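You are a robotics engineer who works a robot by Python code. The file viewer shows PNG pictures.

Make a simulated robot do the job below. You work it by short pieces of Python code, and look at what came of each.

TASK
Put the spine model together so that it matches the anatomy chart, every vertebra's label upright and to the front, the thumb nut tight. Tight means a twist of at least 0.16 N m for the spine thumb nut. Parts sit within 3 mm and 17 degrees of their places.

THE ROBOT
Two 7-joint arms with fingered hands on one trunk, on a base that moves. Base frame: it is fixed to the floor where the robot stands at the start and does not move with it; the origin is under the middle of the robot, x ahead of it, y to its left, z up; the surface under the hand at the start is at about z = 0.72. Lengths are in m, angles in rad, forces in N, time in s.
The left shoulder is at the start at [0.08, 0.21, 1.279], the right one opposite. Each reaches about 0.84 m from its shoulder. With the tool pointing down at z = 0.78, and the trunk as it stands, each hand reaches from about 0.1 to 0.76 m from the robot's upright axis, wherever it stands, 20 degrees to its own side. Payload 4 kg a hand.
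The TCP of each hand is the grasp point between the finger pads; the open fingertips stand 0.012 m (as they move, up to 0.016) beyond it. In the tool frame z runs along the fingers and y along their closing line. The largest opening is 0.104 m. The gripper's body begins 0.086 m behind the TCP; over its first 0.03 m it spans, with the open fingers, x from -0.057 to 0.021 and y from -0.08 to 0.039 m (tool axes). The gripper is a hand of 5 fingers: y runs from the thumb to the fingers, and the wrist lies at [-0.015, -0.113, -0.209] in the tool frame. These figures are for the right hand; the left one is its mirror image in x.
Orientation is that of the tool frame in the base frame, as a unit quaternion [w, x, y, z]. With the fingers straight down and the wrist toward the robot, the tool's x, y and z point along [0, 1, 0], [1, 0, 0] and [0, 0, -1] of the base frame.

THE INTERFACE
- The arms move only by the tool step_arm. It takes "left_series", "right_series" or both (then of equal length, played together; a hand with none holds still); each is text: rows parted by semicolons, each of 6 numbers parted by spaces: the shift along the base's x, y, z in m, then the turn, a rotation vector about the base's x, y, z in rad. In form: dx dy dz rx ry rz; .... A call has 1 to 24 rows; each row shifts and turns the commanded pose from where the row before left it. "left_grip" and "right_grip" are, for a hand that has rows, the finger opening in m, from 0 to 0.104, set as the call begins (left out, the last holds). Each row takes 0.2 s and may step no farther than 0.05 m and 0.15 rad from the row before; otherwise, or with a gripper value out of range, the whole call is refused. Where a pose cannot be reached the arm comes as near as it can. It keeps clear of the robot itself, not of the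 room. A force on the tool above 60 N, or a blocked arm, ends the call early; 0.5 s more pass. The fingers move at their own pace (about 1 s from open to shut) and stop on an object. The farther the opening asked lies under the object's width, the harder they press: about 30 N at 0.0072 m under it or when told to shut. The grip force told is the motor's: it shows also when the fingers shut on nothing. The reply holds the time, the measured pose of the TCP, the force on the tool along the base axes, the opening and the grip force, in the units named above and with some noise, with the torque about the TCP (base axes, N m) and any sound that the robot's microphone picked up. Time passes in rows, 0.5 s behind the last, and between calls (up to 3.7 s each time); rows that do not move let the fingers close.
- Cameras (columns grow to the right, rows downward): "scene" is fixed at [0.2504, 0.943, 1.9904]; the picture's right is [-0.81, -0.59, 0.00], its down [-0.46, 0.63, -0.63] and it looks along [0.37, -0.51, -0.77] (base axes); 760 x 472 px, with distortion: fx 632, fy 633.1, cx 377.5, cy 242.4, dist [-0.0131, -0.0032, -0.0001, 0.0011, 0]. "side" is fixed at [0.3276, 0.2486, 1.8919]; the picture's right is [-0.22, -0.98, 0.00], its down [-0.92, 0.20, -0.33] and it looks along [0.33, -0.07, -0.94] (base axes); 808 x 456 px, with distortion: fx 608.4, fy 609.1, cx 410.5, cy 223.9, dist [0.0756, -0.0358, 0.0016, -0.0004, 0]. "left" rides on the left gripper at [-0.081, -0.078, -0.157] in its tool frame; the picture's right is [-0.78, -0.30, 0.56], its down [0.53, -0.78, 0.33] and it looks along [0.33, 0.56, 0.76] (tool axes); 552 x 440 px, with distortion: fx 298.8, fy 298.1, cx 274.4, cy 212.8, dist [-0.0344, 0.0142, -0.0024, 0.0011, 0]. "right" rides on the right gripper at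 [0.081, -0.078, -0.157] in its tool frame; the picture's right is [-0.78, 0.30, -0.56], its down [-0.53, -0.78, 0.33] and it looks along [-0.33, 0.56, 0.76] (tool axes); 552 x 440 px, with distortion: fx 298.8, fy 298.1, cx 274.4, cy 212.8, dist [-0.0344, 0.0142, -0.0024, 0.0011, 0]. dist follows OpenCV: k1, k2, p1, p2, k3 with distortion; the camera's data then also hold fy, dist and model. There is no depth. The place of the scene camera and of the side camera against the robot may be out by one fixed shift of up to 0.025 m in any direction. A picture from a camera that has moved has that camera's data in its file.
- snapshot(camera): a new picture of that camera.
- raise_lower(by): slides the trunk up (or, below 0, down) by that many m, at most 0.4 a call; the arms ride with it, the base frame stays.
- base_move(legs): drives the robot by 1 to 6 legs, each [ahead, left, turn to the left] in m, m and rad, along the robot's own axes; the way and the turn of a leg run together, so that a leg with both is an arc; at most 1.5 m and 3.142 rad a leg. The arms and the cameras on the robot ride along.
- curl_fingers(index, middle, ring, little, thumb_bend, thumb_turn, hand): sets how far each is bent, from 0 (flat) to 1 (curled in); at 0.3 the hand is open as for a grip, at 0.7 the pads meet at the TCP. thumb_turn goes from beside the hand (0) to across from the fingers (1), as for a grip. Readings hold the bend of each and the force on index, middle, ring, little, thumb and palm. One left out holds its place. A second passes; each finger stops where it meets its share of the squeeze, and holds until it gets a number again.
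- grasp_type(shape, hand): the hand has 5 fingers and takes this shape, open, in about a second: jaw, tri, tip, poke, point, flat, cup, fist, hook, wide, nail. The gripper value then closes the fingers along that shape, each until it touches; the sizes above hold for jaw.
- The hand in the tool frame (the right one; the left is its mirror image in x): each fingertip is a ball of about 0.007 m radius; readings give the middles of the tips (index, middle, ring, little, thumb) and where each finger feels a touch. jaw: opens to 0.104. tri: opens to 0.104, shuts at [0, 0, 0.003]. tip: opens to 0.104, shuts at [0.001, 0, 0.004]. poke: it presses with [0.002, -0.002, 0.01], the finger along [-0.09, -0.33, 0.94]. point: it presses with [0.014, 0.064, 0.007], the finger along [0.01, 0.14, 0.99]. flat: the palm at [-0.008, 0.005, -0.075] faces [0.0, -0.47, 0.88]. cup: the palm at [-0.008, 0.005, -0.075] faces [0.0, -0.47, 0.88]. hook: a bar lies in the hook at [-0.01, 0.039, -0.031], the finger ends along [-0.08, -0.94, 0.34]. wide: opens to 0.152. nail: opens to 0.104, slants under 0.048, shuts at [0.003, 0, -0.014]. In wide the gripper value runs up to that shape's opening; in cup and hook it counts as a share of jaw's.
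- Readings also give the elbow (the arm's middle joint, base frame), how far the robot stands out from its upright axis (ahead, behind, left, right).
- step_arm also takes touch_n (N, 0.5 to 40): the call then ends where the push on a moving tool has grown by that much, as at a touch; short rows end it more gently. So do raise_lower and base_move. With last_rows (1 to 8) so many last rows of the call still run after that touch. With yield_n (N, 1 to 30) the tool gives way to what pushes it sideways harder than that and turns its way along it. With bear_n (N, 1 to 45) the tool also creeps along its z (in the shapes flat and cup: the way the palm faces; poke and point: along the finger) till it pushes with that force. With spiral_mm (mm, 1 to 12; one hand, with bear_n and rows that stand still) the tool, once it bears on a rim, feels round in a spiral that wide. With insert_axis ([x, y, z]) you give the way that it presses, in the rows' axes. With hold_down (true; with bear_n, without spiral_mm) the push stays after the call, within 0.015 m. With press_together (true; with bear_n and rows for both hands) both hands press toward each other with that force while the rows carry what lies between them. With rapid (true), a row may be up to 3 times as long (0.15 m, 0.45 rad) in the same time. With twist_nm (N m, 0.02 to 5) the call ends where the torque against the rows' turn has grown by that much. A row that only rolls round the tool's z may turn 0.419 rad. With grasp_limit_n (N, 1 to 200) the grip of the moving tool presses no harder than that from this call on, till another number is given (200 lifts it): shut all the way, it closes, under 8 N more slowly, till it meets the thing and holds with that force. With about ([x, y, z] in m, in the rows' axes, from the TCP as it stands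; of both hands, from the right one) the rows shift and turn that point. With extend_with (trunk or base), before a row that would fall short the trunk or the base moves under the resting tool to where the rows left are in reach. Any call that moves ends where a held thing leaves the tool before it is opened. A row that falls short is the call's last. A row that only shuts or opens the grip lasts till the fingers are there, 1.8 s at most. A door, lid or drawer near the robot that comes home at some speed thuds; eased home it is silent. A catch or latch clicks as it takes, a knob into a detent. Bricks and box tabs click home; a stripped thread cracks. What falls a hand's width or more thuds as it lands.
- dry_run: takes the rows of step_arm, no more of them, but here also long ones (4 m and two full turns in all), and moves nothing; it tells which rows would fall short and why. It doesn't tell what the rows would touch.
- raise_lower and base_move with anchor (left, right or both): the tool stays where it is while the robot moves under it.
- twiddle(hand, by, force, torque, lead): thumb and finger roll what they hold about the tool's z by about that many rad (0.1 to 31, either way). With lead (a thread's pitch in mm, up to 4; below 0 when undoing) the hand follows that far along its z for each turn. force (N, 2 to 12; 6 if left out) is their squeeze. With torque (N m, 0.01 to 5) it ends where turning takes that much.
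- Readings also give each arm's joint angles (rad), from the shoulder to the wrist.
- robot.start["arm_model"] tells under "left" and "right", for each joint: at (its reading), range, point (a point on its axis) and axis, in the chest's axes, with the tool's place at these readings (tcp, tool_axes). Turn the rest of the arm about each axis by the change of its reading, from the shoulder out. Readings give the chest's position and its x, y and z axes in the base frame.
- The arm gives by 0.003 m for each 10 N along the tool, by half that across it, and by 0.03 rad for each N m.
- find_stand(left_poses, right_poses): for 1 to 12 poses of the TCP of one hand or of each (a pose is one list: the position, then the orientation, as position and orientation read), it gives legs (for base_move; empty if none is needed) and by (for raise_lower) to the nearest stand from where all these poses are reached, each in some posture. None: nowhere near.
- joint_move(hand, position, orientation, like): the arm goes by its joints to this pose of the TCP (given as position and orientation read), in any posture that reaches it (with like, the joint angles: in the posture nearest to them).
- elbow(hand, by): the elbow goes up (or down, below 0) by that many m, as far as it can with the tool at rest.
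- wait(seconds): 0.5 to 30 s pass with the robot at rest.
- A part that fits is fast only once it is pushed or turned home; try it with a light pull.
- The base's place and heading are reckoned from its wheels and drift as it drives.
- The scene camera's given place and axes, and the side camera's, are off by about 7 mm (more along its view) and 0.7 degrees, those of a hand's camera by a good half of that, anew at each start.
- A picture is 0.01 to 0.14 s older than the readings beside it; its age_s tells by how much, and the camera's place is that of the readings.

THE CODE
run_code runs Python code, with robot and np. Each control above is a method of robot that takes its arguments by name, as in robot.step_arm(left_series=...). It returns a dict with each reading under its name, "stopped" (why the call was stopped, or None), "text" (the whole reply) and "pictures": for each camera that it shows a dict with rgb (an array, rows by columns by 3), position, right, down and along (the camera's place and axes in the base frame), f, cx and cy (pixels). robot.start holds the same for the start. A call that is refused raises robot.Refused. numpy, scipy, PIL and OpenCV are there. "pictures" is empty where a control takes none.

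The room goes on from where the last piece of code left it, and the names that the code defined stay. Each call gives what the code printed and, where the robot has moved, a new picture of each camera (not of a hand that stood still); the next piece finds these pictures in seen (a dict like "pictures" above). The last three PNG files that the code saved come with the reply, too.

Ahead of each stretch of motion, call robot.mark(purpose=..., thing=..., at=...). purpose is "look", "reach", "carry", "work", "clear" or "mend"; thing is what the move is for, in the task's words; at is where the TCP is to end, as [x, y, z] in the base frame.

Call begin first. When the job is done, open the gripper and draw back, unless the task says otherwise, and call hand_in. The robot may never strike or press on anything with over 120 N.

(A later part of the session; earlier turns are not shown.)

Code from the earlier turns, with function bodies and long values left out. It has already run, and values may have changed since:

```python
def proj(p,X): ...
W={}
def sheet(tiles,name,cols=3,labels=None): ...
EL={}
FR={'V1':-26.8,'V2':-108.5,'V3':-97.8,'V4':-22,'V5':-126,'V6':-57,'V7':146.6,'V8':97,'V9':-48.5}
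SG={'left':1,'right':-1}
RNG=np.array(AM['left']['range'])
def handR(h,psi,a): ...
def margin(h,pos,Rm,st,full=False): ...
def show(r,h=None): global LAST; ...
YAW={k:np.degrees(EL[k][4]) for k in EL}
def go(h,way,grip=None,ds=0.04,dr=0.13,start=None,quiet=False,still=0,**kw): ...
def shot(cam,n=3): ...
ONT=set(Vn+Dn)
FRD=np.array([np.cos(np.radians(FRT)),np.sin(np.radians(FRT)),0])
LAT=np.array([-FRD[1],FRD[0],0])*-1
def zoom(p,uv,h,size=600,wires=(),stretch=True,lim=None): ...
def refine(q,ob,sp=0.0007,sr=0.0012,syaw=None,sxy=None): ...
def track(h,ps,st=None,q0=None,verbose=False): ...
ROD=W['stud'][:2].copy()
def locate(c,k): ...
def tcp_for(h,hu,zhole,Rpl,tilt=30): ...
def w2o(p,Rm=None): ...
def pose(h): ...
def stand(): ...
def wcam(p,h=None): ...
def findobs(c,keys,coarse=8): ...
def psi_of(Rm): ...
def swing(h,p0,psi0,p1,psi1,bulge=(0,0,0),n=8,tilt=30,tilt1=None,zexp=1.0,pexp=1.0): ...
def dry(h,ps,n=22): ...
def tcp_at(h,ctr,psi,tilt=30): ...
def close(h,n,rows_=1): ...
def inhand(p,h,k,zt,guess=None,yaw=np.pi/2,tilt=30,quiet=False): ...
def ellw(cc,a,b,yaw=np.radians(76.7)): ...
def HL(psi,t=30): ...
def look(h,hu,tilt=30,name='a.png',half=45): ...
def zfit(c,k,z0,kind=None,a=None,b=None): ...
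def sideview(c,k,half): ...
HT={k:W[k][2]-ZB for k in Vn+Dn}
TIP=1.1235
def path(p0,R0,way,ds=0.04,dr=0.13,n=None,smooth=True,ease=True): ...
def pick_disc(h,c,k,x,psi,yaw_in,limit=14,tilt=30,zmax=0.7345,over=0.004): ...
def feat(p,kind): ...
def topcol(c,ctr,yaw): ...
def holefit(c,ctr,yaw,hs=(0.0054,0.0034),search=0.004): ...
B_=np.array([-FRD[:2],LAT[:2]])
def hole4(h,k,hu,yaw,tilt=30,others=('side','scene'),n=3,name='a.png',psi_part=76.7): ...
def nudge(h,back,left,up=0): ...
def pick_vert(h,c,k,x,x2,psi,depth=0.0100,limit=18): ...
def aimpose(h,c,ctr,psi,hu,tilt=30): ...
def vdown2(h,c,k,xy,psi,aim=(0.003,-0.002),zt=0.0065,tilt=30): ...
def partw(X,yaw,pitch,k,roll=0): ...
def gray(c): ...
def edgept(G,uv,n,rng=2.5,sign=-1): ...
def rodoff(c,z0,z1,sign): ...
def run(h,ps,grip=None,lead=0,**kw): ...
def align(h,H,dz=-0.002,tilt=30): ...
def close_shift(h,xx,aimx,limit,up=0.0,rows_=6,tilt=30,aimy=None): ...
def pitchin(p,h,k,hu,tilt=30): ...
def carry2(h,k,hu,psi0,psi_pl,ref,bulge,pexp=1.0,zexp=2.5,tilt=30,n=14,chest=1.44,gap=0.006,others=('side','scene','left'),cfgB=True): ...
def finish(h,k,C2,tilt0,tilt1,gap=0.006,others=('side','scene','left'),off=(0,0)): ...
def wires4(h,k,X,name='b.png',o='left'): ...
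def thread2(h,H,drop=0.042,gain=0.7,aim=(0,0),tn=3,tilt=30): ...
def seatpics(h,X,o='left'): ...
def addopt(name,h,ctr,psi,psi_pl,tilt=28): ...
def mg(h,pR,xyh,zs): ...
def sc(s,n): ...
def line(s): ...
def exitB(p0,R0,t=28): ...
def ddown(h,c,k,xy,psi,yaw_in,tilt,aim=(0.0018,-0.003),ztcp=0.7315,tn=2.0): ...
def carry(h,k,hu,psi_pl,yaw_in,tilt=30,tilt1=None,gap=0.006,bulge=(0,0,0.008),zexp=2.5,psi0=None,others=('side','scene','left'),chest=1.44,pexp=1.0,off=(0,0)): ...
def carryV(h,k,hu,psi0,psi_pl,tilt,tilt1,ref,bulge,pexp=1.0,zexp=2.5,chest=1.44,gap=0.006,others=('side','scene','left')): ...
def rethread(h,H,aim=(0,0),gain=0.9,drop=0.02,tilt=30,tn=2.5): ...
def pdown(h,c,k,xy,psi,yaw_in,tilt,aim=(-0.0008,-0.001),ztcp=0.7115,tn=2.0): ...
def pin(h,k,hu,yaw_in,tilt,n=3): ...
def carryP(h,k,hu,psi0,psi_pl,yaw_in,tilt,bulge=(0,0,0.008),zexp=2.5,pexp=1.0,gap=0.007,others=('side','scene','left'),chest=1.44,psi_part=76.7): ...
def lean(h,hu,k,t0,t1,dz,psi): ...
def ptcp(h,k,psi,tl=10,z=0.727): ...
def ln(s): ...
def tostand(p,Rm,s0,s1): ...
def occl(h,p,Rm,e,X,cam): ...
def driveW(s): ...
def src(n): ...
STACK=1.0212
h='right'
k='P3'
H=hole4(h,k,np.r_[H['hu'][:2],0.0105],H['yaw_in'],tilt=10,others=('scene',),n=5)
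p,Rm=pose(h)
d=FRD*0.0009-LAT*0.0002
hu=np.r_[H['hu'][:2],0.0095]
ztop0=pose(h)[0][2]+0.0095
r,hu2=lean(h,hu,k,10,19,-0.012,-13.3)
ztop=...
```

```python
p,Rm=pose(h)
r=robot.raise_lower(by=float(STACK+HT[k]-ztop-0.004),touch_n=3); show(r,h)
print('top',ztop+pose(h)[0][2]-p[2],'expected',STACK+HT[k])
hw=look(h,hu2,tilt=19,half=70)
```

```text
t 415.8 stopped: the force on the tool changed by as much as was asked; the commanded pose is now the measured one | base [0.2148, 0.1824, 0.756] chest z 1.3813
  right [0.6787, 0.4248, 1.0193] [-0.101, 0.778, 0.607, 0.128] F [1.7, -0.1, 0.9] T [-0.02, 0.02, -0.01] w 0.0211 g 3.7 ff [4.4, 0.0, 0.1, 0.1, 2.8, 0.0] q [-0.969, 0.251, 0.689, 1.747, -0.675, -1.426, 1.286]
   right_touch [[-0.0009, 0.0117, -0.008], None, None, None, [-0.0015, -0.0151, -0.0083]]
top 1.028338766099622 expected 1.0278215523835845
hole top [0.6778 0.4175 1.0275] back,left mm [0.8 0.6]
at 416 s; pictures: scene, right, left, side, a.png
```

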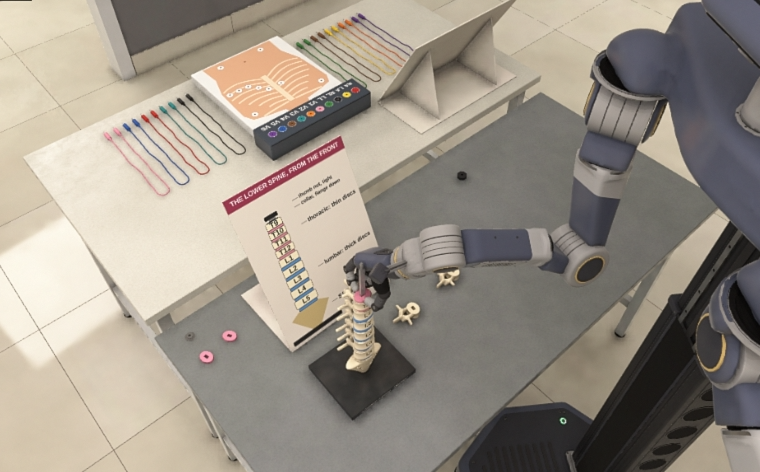

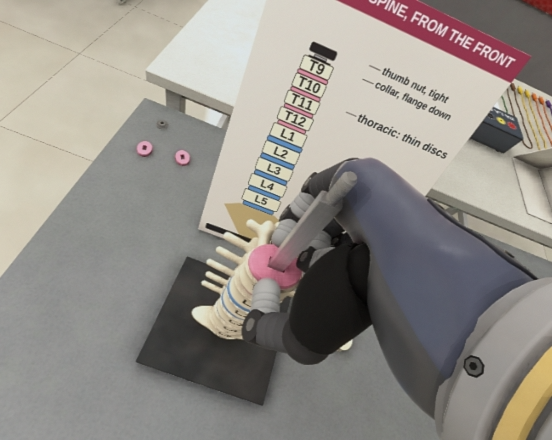

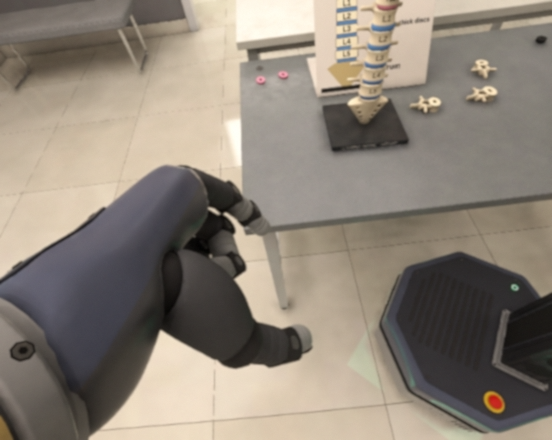

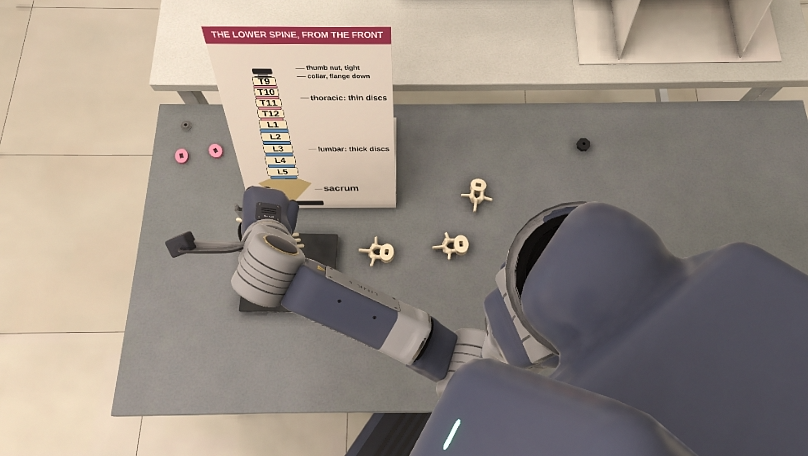

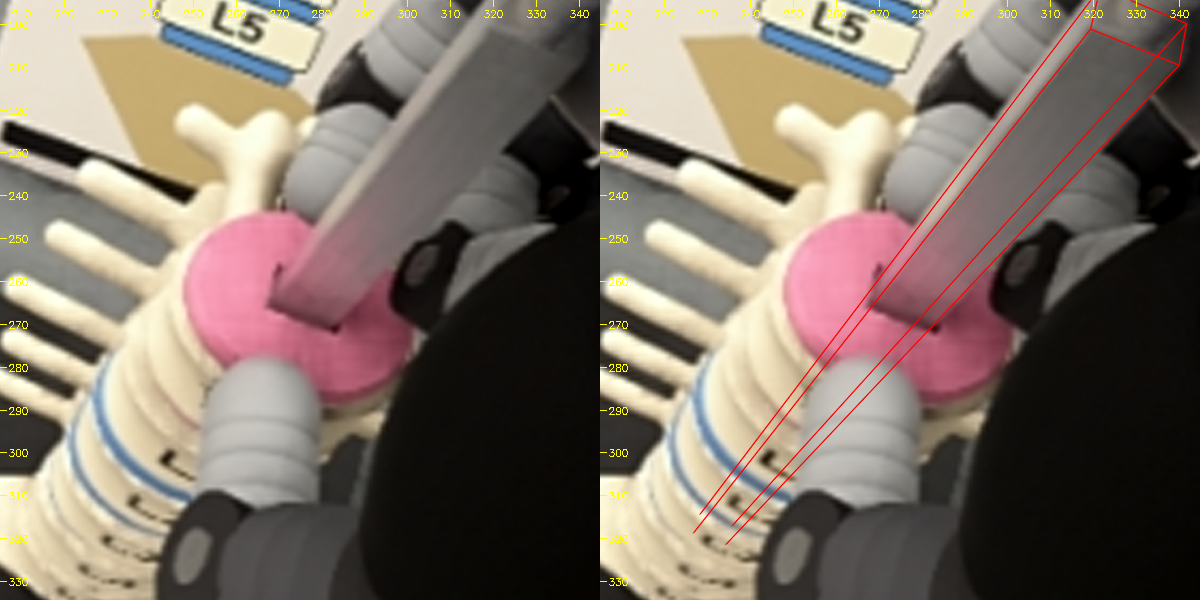

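```python
STACK=1.0278
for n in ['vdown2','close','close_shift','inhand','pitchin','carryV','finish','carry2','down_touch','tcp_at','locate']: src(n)
print(W['V3'],FR['V3'],YAW['V3'],EL['V3'],W['V2'],FR['V2'])
st=stand(); 
for tl in (15,20):
  pg=tcp_at(h,W['V3'],-8,tl); print(pg)
```

```text
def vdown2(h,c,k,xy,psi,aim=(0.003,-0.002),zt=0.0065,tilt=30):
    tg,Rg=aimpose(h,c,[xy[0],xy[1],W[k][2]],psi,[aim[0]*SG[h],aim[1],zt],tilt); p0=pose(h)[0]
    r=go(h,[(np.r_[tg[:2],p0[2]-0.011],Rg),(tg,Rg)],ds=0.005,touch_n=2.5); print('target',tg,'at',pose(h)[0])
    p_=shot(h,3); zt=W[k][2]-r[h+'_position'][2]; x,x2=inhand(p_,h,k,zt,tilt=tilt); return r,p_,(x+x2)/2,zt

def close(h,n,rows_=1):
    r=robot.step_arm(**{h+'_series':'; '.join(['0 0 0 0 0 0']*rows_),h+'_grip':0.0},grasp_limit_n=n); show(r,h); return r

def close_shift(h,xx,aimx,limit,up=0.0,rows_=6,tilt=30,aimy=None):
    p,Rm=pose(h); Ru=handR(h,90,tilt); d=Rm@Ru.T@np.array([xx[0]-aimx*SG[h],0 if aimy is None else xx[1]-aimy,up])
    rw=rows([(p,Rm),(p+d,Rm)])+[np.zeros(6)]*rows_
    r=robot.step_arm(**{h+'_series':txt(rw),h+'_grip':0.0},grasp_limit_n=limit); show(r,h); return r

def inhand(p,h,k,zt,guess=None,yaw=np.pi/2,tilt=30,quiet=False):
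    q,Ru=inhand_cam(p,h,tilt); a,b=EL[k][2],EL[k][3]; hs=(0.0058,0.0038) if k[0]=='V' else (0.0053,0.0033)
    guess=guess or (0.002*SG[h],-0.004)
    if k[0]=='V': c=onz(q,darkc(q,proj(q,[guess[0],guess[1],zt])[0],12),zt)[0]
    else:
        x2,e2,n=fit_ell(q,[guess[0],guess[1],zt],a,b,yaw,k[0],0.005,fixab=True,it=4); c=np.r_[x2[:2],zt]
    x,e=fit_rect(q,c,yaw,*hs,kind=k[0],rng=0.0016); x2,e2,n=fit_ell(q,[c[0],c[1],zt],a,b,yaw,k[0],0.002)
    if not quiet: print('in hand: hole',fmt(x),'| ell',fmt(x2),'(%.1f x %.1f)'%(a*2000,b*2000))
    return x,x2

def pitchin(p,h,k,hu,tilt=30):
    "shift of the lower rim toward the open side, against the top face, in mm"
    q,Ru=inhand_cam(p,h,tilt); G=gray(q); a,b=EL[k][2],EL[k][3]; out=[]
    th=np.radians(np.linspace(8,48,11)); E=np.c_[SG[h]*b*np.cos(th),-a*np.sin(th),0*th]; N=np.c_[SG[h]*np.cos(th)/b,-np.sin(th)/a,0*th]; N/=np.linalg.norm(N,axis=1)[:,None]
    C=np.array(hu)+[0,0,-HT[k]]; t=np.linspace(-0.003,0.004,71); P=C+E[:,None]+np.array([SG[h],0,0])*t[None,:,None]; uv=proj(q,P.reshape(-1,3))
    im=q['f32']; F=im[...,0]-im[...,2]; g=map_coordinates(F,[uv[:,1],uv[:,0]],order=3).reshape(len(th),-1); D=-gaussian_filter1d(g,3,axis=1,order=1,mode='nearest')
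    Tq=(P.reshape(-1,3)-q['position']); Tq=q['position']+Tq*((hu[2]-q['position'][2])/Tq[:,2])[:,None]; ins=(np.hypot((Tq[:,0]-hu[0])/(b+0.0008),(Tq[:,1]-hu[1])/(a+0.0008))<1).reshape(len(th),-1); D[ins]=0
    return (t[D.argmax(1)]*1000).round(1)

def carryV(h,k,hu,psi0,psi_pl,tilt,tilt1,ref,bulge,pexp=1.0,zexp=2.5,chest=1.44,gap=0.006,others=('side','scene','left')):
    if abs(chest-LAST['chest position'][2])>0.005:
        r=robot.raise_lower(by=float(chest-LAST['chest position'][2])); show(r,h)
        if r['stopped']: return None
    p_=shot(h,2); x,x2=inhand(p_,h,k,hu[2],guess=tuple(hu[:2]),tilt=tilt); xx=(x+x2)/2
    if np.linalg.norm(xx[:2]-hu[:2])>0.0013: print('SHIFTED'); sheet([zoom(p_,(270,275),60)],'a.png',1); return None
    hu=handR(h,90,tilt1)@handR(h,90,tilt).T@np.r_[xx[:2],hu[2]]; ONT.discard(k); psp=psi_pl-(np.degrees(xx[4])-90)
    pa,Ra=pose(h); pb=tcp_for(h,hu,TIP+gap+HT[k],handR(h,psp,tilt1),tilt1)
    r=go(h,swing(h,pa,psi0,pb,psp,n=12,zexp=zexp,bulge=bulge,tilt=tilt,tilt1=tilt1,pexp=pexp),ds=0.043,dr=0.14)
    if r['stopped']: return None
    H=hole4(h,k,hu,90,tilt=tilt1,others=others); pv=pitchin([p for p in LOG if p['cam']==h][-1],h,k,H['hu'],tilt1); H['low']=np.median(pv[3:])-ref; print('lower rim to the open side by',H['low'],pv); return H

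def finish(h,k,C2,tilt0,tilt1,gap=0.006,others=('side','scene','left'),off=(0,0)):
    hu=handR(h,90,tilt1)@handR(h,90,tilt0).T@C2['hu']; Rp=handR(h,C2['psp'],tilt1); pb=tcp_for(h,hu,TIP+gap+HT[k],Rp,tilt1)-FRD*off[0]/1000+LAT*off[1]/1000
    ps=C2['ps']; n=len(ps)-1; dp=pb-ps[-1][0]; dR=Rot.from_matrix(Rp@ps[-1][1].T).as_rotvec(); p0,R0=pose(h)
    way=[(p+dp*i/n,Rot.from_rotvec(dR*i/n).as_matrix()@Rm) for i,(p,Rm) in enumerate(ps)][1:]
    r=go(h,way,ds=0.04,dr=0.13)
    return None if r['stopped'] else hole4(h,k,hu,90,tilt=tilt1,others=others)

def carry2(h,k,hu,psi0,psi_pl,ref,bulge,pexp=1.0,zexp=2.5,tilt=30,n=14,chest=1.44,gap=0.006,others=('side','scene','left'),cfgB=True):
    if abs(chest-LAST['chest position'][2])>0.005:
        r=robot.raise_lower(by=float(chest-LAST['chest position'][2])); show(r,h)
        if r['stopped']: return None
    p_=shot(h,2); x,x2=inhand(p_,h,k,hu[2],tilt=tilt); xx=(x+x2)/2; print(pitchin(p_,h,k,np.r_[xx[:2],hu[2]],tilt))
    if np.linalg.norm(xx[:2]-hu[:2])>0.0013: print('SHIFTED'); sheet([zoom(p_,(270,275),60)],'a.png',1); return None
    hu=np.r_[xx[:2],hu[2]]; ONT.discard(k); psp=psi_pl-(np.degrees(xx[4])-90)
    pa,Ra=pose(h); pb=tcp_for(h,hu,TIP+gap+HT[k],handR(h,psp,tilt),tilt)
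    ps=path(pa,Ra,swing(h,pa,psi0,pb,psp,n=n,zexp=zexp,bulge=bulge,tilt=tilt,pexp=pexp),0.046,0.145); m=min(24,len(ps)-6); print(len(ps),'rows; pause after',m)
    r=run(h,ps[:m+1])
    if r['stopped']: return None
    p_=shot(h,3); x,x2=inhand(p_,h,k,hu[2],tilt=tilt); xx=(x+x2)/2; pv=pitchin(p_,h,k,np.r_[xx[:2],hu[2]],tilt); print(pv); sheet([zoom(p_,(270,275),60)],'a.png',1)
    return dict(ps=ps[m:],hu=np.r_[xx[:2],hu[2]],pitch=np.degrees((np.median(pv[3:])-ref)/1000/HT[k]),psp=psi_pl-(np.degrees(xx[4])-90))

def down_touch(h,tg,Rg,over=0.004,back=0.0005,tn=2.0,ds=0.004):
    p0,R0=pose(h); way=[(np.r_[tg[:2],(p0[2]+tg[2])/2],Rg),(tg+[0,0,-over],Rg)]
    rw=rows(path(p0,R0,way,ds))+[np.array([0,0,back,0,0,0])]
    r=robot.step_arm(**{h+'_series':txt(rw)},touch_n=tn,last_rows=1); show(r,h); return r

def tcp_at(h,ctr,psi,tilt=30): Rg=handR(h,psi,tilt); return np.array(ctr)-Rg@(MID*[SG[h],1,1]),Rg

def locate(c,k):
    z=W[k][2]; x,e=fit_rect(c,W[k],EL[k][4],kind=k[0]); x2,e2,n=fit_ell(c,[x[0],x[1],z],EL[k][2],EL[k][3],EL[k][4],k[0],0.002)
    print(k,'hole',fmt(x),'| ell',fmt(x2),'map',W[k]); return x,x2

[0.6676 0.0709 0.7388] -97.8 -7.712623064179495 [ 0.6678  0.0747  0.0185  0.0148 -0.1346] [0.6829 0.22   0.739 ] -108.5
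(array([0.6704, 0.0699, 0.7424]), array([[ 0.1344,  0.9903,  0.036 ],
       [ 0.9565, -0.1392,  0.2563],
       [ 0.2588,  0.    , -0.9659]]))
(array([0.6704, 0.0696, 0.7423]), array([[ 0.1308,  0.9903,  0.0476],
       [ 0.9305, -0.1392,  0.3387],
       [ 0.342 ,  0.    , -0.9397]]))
at 416 s; pictures: none, as the robot has not moved
```

```python
k='V3'; TL=20; psi=-7.8
pg,Rg=tcp_at(h,W[k],psi,TL)
for z in (1.15,1.2,1.25,1.3,1.35): print(z,margin(h,pg,Rg,(*st[:3],z),True))
p0,R0=pose(h); print(p0,psi_of(R0),st)
ex=[(p0+[0,0,0.012]-LAT*0.003,R0),(p0+[0,0,0.02]-LAT*0.025,R0),(p0+[0,0,0.02]-LAT*0.08+FRD*0.01,R0)]
ZC=1.25; dz=st[3]-ZC
hov=pg+[0,0,0.055+dz]
ps=path(p0,R0,ex+[(hov,Rg)]); print(len(ps),track(h,ps[1:],verbose=True)); print(dry(h,ps))
```

```text
1.15 (np.float64(0.4769335484530459), array([ 0.1435, -0.6513,  0.6707,  2.0887,  0.6145, -0.8622,  0.1953]), array([ 0.2464, -0.0159,  0.9209]))
1.2 (np.float64(0.5252665943149376), array([ 0.1814, -0.6267,  0.5887,  1.9299,  0.6239, -0.7191,  0.1087]), array([ 0.2476, -0.008 ,  0.9668]))
1.25 (np.float64(0.5678163650434517), array([ 0.1921, -0.5841,  0.5432,  1.7544,  0.6704, -0.5882,  0.0039]), array([ 0.2553, -0.0018,  1.0092]))
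1.3 (np.float64(0.6267503526973428), array([ 0.1791, -0.5252,  0.5278,  1.5607,  0.771 , -0.4671, -0.1428]), array([0.2687, 0.0036, 1.0491]))
1.35 (np.float64(0.7238343544462782), array([ 0.2247, -0.4281,  0.5215,  1.3439,  0.9772, -0.3944, -0.4466]), array([0.287 , 0.0226, 1.0843]))
[0.6808 0.4208 1.0193] -14.835348613753306 (np.float64(0.21367899205723845), np.float64(0.18466624965577863), np.float64(0.7424709832918366), 1.3813)
[0.679 0.415 1.028] [-1.    0.28  0.74  1.76 -0.69 -1.44  1.25] [0.39 0.15 1.09] [0.005 0.213 0.308]
[0.673 0.395 1.037] [-0.95  0.2   0.66  1.85 -0.65 -1.5   1.26] [0.4  0.13 1.08] [0.026 0.218 0.305]
[0.661 0.358 1.037] [-1.27  0.07  0.96  1.98 -0.59 -1.53  1.28] [0.39 0.09 1.08] [0.058 0.222 0.302]
[0.656 0.322 1.028] [-1.19 -0.15  0.82  2.08 -0.46 -1.54  1.41] [0.42 0.02 1.09] [0.091 0.216 0.307]
[0.657 0.285 1.015] [-1.13 -0.37  0.76  2.14 -0.34 -1.47  1.52] [ 0.44 -0.04  1.11] [0.121 0.202 0.294]
[0.659 0.248 1.   ] [-1.05 -0.57  0.69  2.16 -0.27 -1.33  1.6 ] [ 0.44 -0.09  1.14] [0.141 0.187 0.279]
[0.661 0.211 0.985] [-0.94 -0.73  0.62  2.17 -0.22 -1.16  1.64] [ 0.43 -0.13  1.17] [0.167 0.171 0.265]
[0.664 0.174 0.971] [-0.74 -0.82  0.57  2.14 -0.18 -0.96  1.53] [ 0.38 -0.14  1.19] [0.199 0.159 0.25 ]
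[0.666 0.138 0.956] [-0.63 -0.9   0.58  2.09 -0.1  -0.77  1.44] [ 0.35 -0.15  1.21] [0.232 0.155 0.235]
[0.668 0.101 0.941] [-0.56 -0.97  0.61  2.02  0.01 -0.59  1.33] [ 0.33 -0.16  1.23] [0.268 0.159 0.22 ]
[0.67  0.079 0.932] [-0.56 -1.02  0.63  1.97  0.07 -0.5   1.3 ] [ 0.33 -0.17  1.24] [0.29  0.165 0.211]
[0.67  0.07  0.929] [-0.58 -1.05  0.63  1.95  0.07 -0.46  1.32] [ 0.34 -0.17  1.25] [0.299 0.168 0.208]
13 ('margin 0.10 jump 0.32', array([-0.58, -1.05,  0.63,  1.95,  0.07, -0.46,  1.32]), 'rod,chart,table', array([0.005, 0.155, 0.208]))
every row is in reach
at 416 s; pictures: scene, side
```

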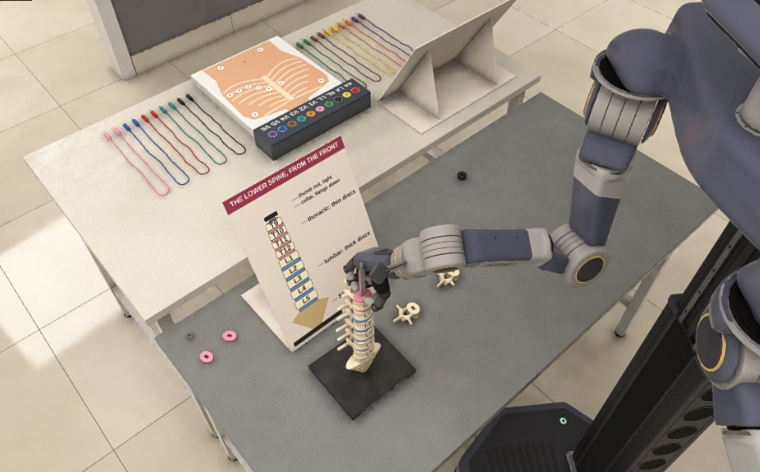

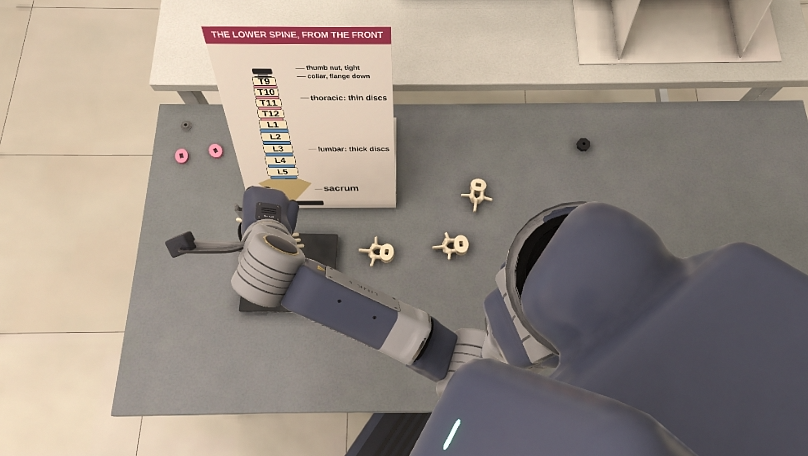

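```python
print(margin(h,pg,Rg,st,True))
hov=pg+[0,0,0.075]
mid=ex[-1][0]-LAT*0.09+FRD*0.01-[0,0,0.03]
ps=path(ex[-1][0],R0,[(mid,None),(hov,Rg)]); print(len(ps),track(h,ps[1:]))
robot.mark(purpose='clear',thing='pink disc',at=[float(v) for v in w2o(ex[-1][0])])
r=run(h,path(p0,R0,ex,ds=0.015,ease=False),grip=0.036,lead=2)
if not r['stopped']:
    robot.mark(purpose='reach',thing='vertebra T11',at=[float(v) for v in w2o(pg)])
    r=go(h,[(mid,None),(hov,Rg)])
if not r['stopped']:
    r=robot.grasp_type(shape='tip',hand=h); show(r,h)
    r=go(h,[(pg+[0,0,0.034],Rg)],grip=0.056,ds=0.01)
    p_=shot(h,4); c=wcam(p_); ob=findobs(c,ONT,6); c,d=refine(c,ob); print(d,list(ob))
    x,x2=locate(c,k)
    sheet([zoom(c,proj(c,W[k])[0],60,wires=[ellw([x2[0],x2[1],W[k][2]],EL[k][2],EL[k][3],x2[4])])],'a.png',1)
```

```text
(np.float64(0.7988421045956926), array([ 0.2677, -0.3531,  0.5302,  1.192 ,  1.1565, -0.3754, -0.7089]), array([0.3026, 0.0375, 1.1058]))
13 ('margin 0.29 jump 0.33', array([-0.62, -0.83,  0.55,  1.53, -0.37, -0.26,  1.67]), 'rod,chart,table', array([0.079, 0.134, 0.097]))
t 418.7 stopped: None | base [0.2148, 0.1824, 0.756] chest z 1.3799
  right [0.6498, 0.3482, 1.0389] [-0.102, 0.777, 0.608, 0.13] F [0.5, -0.3, 0.0] T [-0.02, 0.0, -0.01] w 0.0354 g 0.1 ff [0.0, 0.0, 0.0, 0.0, 0.0, 0.0] q [-1.026, -0.031, 0.661, 2.053, -0.546, -1.569, 1.353]
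t 422.2 stopped: None | base [0.2148, 0.1824, 0.756] chest z 1.3817
  right [0.6733, 0.0751, 0.815] [-0.115, 0.741, 0.65, 0.129] F [0.4, -0.6, -0.5] T [0.02, 0.0, 0.02] w 0.0354 g 0.0 ff [0.1, 0.0, 0.1, 0.1, 0.1, 0.0] q [-0.759, -0.895, 0.513, 1.525, -0.627, -0.311, 2.075]
t 423.1 stopped: None | base [0.2148, 0.1824, 0.756] chest z 1.3817
  right [0.6733, 0.0752, 0.815] [-0.115, 0.741, 0.649, 0.128] F [0.8, 1.0, 0.1] T [0.01, -0.02, -0.01] w 0.1 g 0.0 ff [0.0, 0.0, 0.1, 0.0, 0.0, 0.0] q [-0.759, -0.895, 0.513, 1.525, -0.627, -0.311, 2.075]
t 424.4 stopped: None | base [0.2148, 0.1824, 0.756] chest z 1.3817
  right [0.6712, 0.0744, 0.7789] [-0.115, 0.736, 0.654, 0.133] F [0.7, 0.7, 0.0] T [0.0, 0.02, 0.0] w 0.0547 g 0.0 ff [0.0, 0.0, 0.0, 0.1, 0.0, 0.0] q [-0.66, -0.759, 0.546, 1.361, -0.757, -0.185, 2.054]
[ 0.0004  0.0002 -0.0004 -0.0001 -0.0002  0.0001] ['V2', 'V3']
V3 hole (0.6675 0.0708) 11.1 x 7.1 yaw -6.1 | ell (0.6675 0.0708) 36.9 x 29.6 yaw -7.7 map [0.6676 0.0709 0.7388]
at 424 s; pictures: scene, right, side, a.png
```

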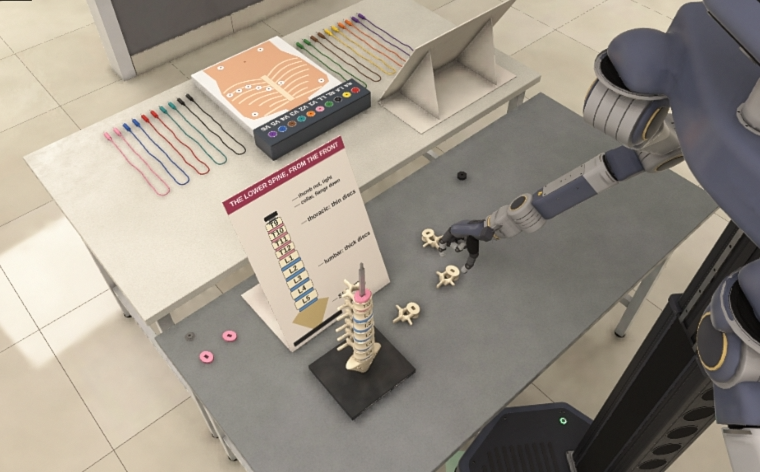

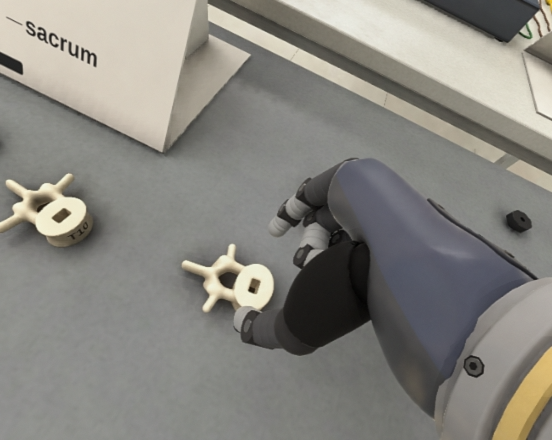

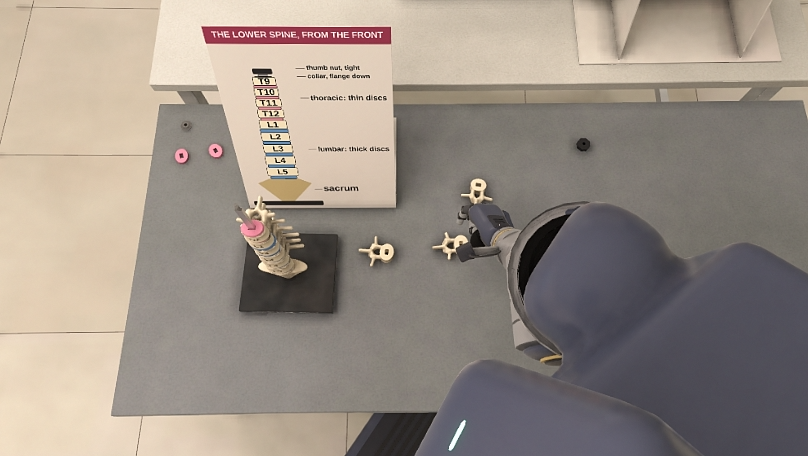

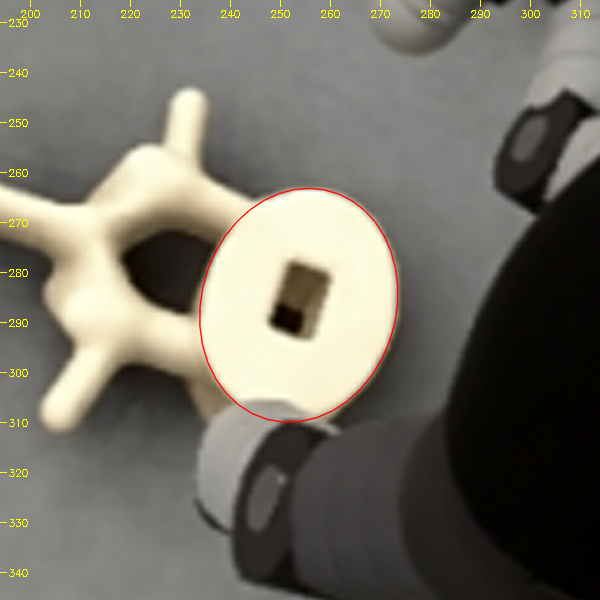

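```python
tg,Rg2=aimpose(h,c,[x2[0],x2[1],W[k][2]],psi,[0.0018*SG[h],-0.003,0.006],TL); p0,R0=pose(h); print(tg,p0)
print(track(h,path(p0,R0,[(tg,Rg2)],ds=0.008)[1:],verbose=True))
print(dry(h,path(p0,R0,[(tg,Rg2)],ds=0.008)))
print(RNG)
```

```text
[0.6697 0.0683 0.7332] [0.6686 0.0705 0.7789]
[0.669 0.07  0.771] [-0.64 -0.73  0.55  1.33 -0.8  -0.18  2.07] [ 0.36 -0.12  1.17] [0.3  0.13 0.05]
[0.669 0.07  0.764] [-0.6  -0.69  0.56  1.29 -0.76 -0.14  1.97] [ 0.36 -0.11  1.16] [0.3   0.129 0.043]
[0.669 0.069 0.756] [-0.61 -0.67  0.57  1.26 -0.88 -0.13  2.09] [ 0.36 -0.11  1.16] [0.301 0.128 0.035]
[0.669 0.069 0.748] [-0.56 -0.63  0.59  1.22 -0.85 -0.09  2.  ] [ 0.35 -0.1   1.15] [0.301 0.126 0.028]
[0.67  0.069 0.741] [-0.52 -0.59  0.6   1.18 -0.75 -0.05  1.84] [ 0.35 -0.09  1.14] [0.301 0.125 0.02 ]
[0.67  0.068 0.733] [-0.53 -0.58  0.61  1.14 -1.18 -0.04  2.27] [ 0.35 -0.08  1.14] [0.301 0.124 0.012]
('margin 0.42 jump 0.43', array([-0.53, -0.58,  0.61,  1.14, -1.18, -0.04,  2.27]), 'rod,chart,table', array([0.3  , 0.124, 0.012]))
every row is in reach
[[-1.8675  1.8675]
 [-1.1519  2.1642]
 [-2.5656  2.5656]
 [ 0.0349  2.5656]
 [-2.8623  2.8623]
 [-2.0071  2.0071]
 [-3.002   3.002 ]]
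at 424 s; pictures: scene, side
```

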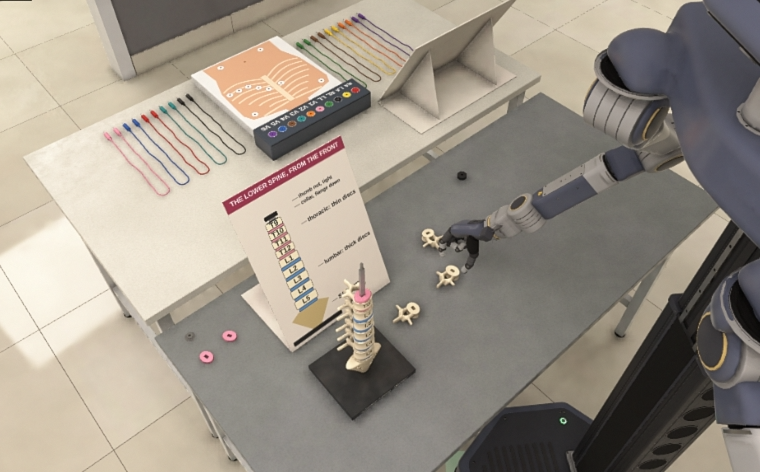

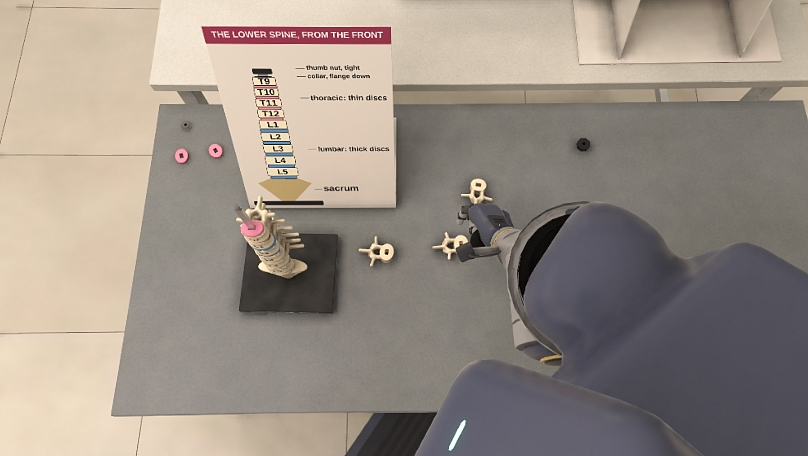

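```python
r=robot.raise_lower(by=-0.032,touch_n=3); show(r,h)
if not r['stopped']:
    p_=shot(h,3); c=wcam(p_); ob=findobs(c,ONT,6); c,d=refine(c,ob); x,x2=locate(c,k)
    tg,Rg2=aimpose(h,c,[x2[0],x2[1],W[k][2]],psi,[0.0018*SG[h],-0.003,0.006],TL)
    r=go(h,[(tg,Rg2)],ds=0.004,touch_n=2.5); print('target',tg,'at',pose(h)[0])
    p_=shot(h,3); zt=W[k][2]-r[h+'_position'][2]; xa,xb=inhand(p_,h,k,zt,tilt=TL); xx=(xa+xb)/2; print(xx,zt)
    ref=pitchin(p_,h,k,np.r_[xx[:2],zt],TL); print(ref, r[h+'_fingertips'])
    sheet([zoom(p_,(270,270),60)],'a.png',1)
```

```text
t 426.9 stopped: None | base [0.2148, 0.1824, 0.756] chest z 1.349
  right [0.6716, 0.0738, 0.7471] [-0.116, 0.736, 0.653, 0.133] F [-0.8, 0.6, -0.1] T [0.02, -0.01, 0.0] w 0.0562 g 0.0 ff [0.0, 0.0, 0.1, 0.0, 0.0, 0.0] q [-0.674, -0.768, 0.541, 1.363, -0.789, -0.194, 2.101]
V3 hole (0.6674 0.0709) 11.4 x 7.4 yaw -4.8 | ell (0.6673 0.0708) 36.8 x 29.4 yaw -7.3 map [0.6676 0.0709 0.7388]
t 428.2 stopped: None | base [0.2148, 0.1824, 0.756] chest z 1.3491
  right [0.6721, 0.0733, 0.7324] [-0.116, 0.737, 0.653, 0.128] F [0.0, -0.8, 0.3] T [0.0, -0.01, 0.0] w 0.0562 g 0.1 ff [0.1, 0.1, 0.0, 0.1, 0.0, 0.1] q [-0.67, -0.723, 0.564, 1.299, -0.81, -0.164, 2.091]
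target [0.6703 0.0686 0.7336] at [0.6695 0.0694 0.7324]
in hand: hole (-0.0015 -0.0036) 11.3 x 7.4 yaw 91.2 | ell (-0.0014 -0.0036) 37.0 x 29.4 yaw 90.7 (37.0 x 29.7)
[-0.0015 -0.0036  0.0121  0.0092  1.5874] 0.006424395254942095
[-1.4 -1.7  0.4  1.   2.9  2.  -1.8 -0.9 -0.4 -0.7 -0.8] [[0.0009, 0.0347, 0.0035], [-0.0091, -0.0035, -0.0468], [-0.0247, -0.007, -0.055], [-0.0353, -0.009, -0.0627], [-0.0003, -0.0364, 0.0036]]
at 428 s; pictures: scene, right, left, side, a.png
```

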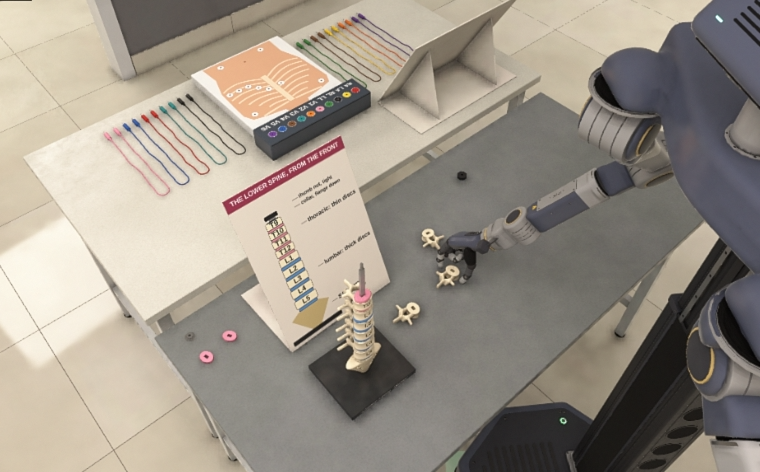

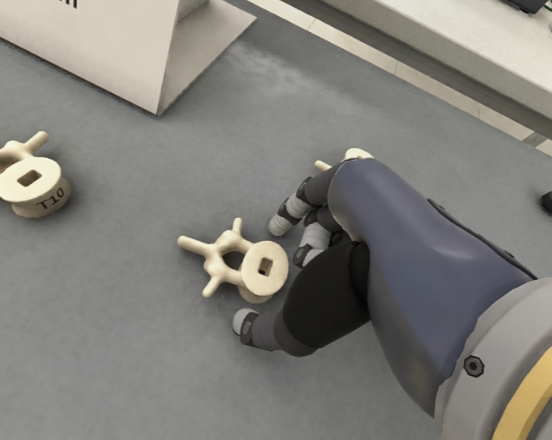

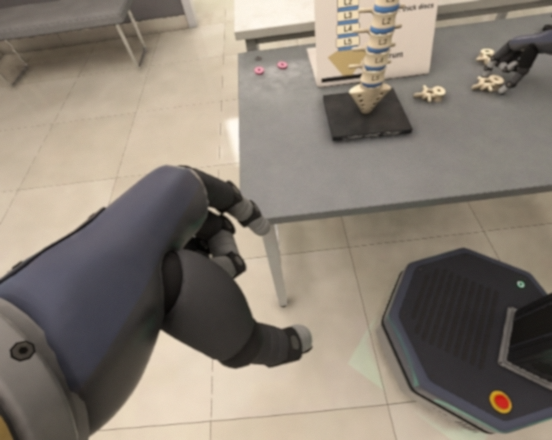

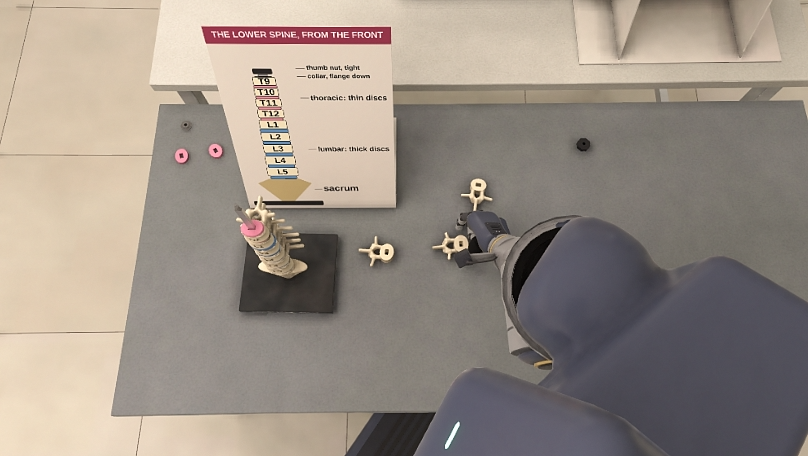

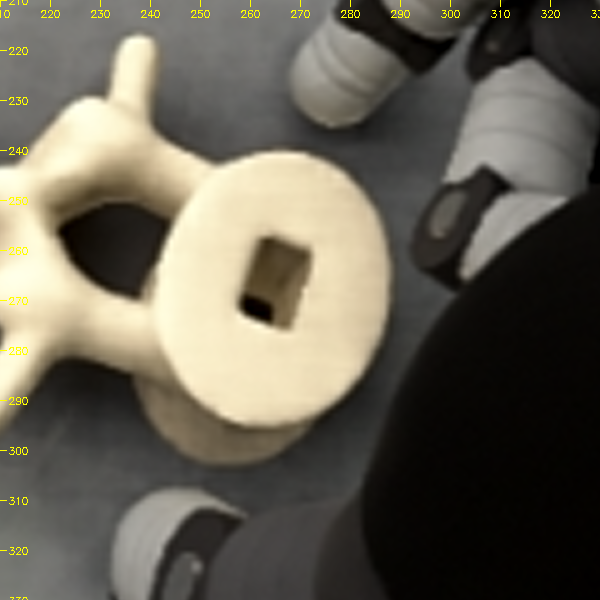

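```python
r=close(h,7,rows_=6)
p_=shot(h,2); xa,xb=inhand(p_,h,k,zt,tilt=TL); x0=(xa+xb)/2
robot.mark(purpose='carry',thing='vertebra T11',at=[float(v) for v in w2o([ROD[0],ROD[1],1.041])])
r=robot.raise_lower(by=0.02); show(r,h)
p_=shot(h,3); xa,xb=inhand(p_,h,k,zt,tilt=TL); xx=(xa+xb)/2; hu=np.r_[xx[:2],zt]; print(pitchin(p_,h,k,hu,TL))
sheet([zoom(p_,(270,270),60)],'a.png',1)
st=stand(); st2=(*st[:3],1.44); pa,Ra=pose(h); pa2=pa+[0,0,1.44-st[3]]
pb=tcp_for(h,hu,TIP+0.006+HT[k],handR(h,-104,23),23)
for b in [(0,0,0.008),(-0.04,-0.02,0.008),(-0.04,0.0,0.02)]:
  for pe in (1,1.3):
    ps=path(pa2,Ra,swing(h,pa2,psi,pb,-104,n=12,zexp=2.5,bulge=b,tilt=TL,tilt1=23,pexp=pe)); print(b,pe,len(ps),track(h,ps[1:-3],st=st2), track(h,ps[1:],st=st2)[:2])
```

```text
t 430.1 stopped: None | base [0.2148, 0.1824, 0.756] chest z 1.3491
  right [0.6716, 0.0735, 0.7322] [-0.116, 0.737, 0.653, 0.128] F [0.0, 0.3, -0.2] T [-0.02, 0.01, 0.03] w 0.0351 g 2.9 ff [2.5, 0.1, 0.0, 0.1, 2.7, 0.0] q [-0.668, -0.723, 0.564, 1.299, -0.812, -0.164, 2.091]
   right_touch [[-0.0004, 0.0174, 0.0051], None, None, None, [-0.0012, -0.0209, 0.0034]]
in hand: hole (-0.0016 -0.0011) 11.3 x 7.5 yaw 92.1 | ell (-0.0015 -0.0011) 37.1 x 29.6 yaw 90.8 (37.0 x 29.7)
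t 431.0 stopped: None | base [0.2148, 0.1824, 0.756] chest z 1.3697
  right [0.6733, 0.0729, 0.7524] [-0.116, 0.737, 0.653, 0.128] F [-0.7, 0.3, -1.0] T [0.0, 0.01, 0.01] w 0.0333 g 2.6 ff [2.5, 0.0, 0.0, 0.0, 2.5, 0.1] q [-0.654, -0.717, 0.565, 1.299, -0.789, -0.159, 2.056]
   right_touch [[0.0015, 0.0169, 0.0039], None, None, None, [-0.0001, -0.0192, 0.003]]
in hand: hole (-0.0024 -0.0009) 11.4 x 7.5 yaw 92.9 | ell (-0.0023 -0.0009) 36.6 x 29.5 yaw 90.9 (37.0 x 29.7)
[-0.7 -2.  -2.5 -1.9  2.6  3.7 -0.6 -2.6 -2.2 -1.6 -1.3]
(0, 0, 0.008) 1 18 ('margin 0.27 jump 0.33', array([-1.06,  1.1 ,  1.37,  1.34, -1.8 , -1.67,  2.18]), 'rod,chart,table', array([0.022, 0.134, 0.112])) ('margin 0.27 jump 0.33', array([-0.91,  1.4 ,  1.7 ,  0.94, -2.16, -1.72,  2.67]))
(0, 0, 0.008) 1.3 20 ('margin 0.32 jump 0.25', array([-1.03,  1.16,  1.4 ,  1.26, -1.86, -1.66,  2.24]), 'rod,chart,table', array([0.019, 0.129, 0.112])) ('margin 0.29 jump 0.25', array([-0.91,  1.4 ,  1.7 ,  0.94, -2.16, -1.72,  2.67]))
(-0.04, -0.02, 0.008) 1 18 ('margin 0.03 jump 0.84', array([-1.13,  1.08,  1.39,  1.41, -1.8 , -1.68,  2.17]), 'rod,chart,table', array([0.027, 0.141, 0.113])) ('margin 0.03 jump 0.84', array([-0.91,  1.4 ,  1.7 ,  0.94, -2.16, -1.72,  2.67]))
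(-0.04, -0.02, 0.008) 1.3 20 ('margin 0.08 jump 0.30', array([-1.09,  1.15,  1.41,  1.31, -1.86, -1.67,  2.23]), 'rod,chart,table', array([0.019, 0.14 , 0.112])) ('margin 0.08 jump 0.30', array([-0.91,  1.4 ,  1.7 ,  0.94, -2.16, -1.72,  2.67]))
(-0.04, 0.0, 0.02) 1 19 ('margin 0.00 jump 0.47', array([-1.12,  1.15,  1.42,  1.37, -1.87, -1.66,  2.21]), 'rod,chart,table', array([0.026, 0.14 , 0.112])) ('margin 0.00 jump 0.47', array([-0.91,  1.4 ,  1.7 ,  0.94, -2.16, -1.72,  2.67]))
(-0.04, 0.0, 0.02) 1.3 20 ('margin 0.02 jump 0.47', array([-1.03,  1.  ,  1.15,  1.3 , -1.65, -1.84,  2.2 ]), 'rod,chart,table', array([0.023, 0.139, 0.112])) ('margin 0.02 jump 0.47', array([-0.91,  1.3 ,  1.51,  0.94, -1.99, -1.8 ,  2.62]))
at 431 s; pictures: scene, right, left, side, a.png
```

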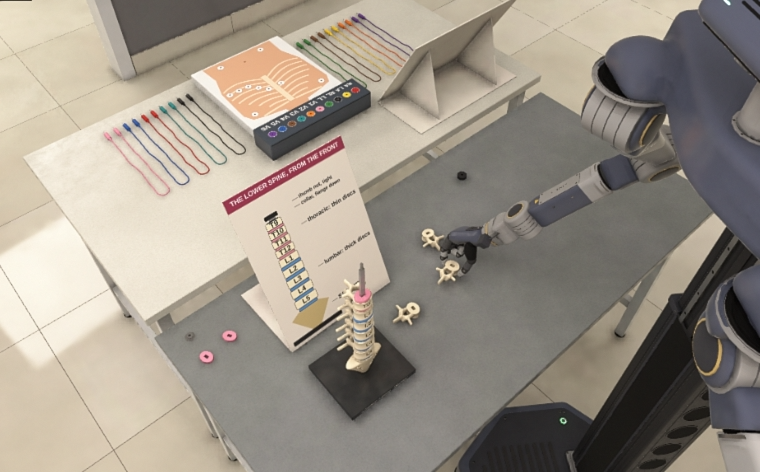

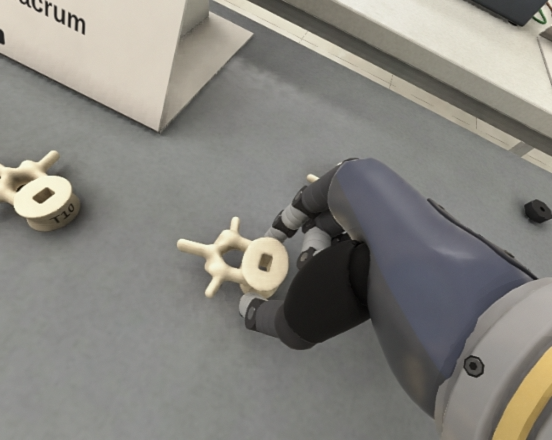

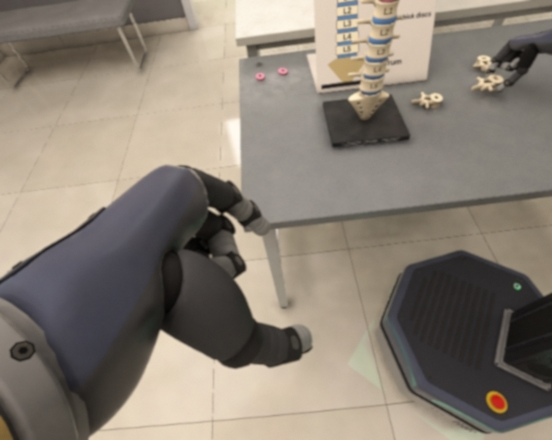

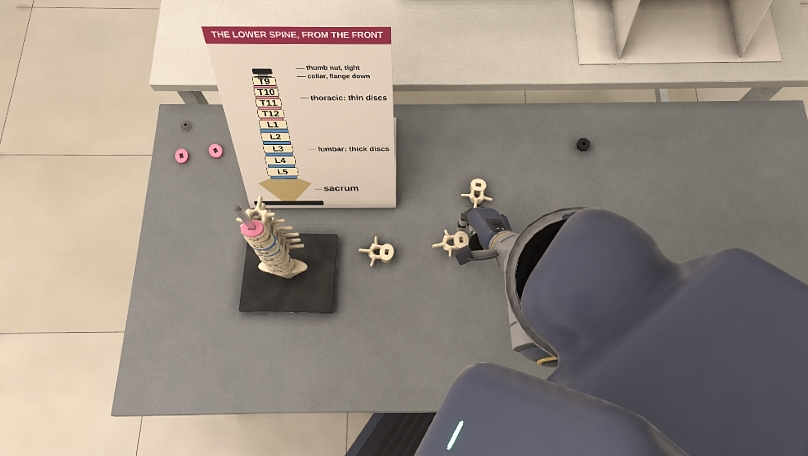

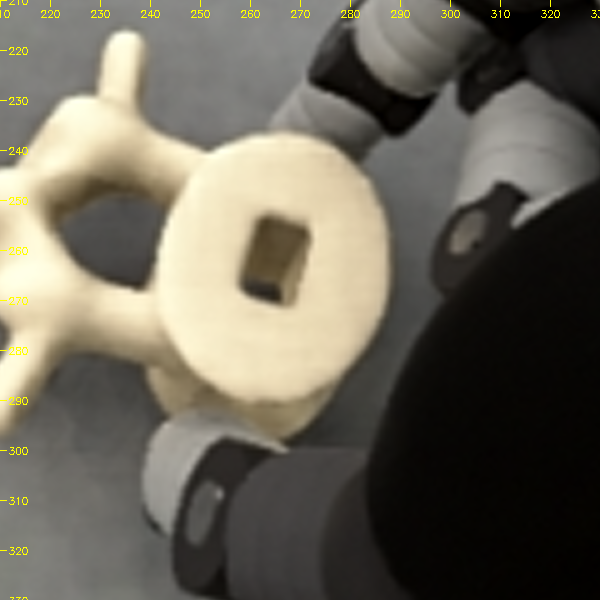

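```python
r=close(h,7,rows_=4)
p_=shot(h,3); xa,xb=inhand(p_,h,k,zt,tilt=TL); xx=(xa+xb)/2; hu=np.r_[xx[:2],zt]; print(pitchin(p_,h,k,hu,TL))
sheet([zoom(p_,(270,270),60)],'a.png',1)
```

```text
t 432.0 stopped: None | base [0.2148, 0.1824, 0.756] chest z 1.3697
  right [0.6732, 0.0728, 0.7525] [-0.116, 0.737, 0.653, 0.128] F [0.2, 0.3, -0.4] T [-0.01, 0.03, 0.0] w 0.0333 g 3.0 ff [2.4, 0.0, 0.0, 0.1, 2.5, 0.0] q [-0.656, -0.717, 0.565, 1.3, -0.789, -0.159, 2.056]
   right_touch [[0.0009, 0.0171, 0.0045], None, None, None, [0.0002, -0.0185, 0.0037]]
in hand: hole (-0.0024 -0.0009) 11.3 x 7.5 yaw 92.9 | ell (-0.0023 -0.0009) 36.7 x 29.5 yaw 91.2 (37.0 x 29.7)
[-0.6 -1.2 -2.4 -1.7  2.9  3.6  2.8 -2.5 -2.  -1.6 -1.1]
at 432 s; pictures: scene, side, a.png
```

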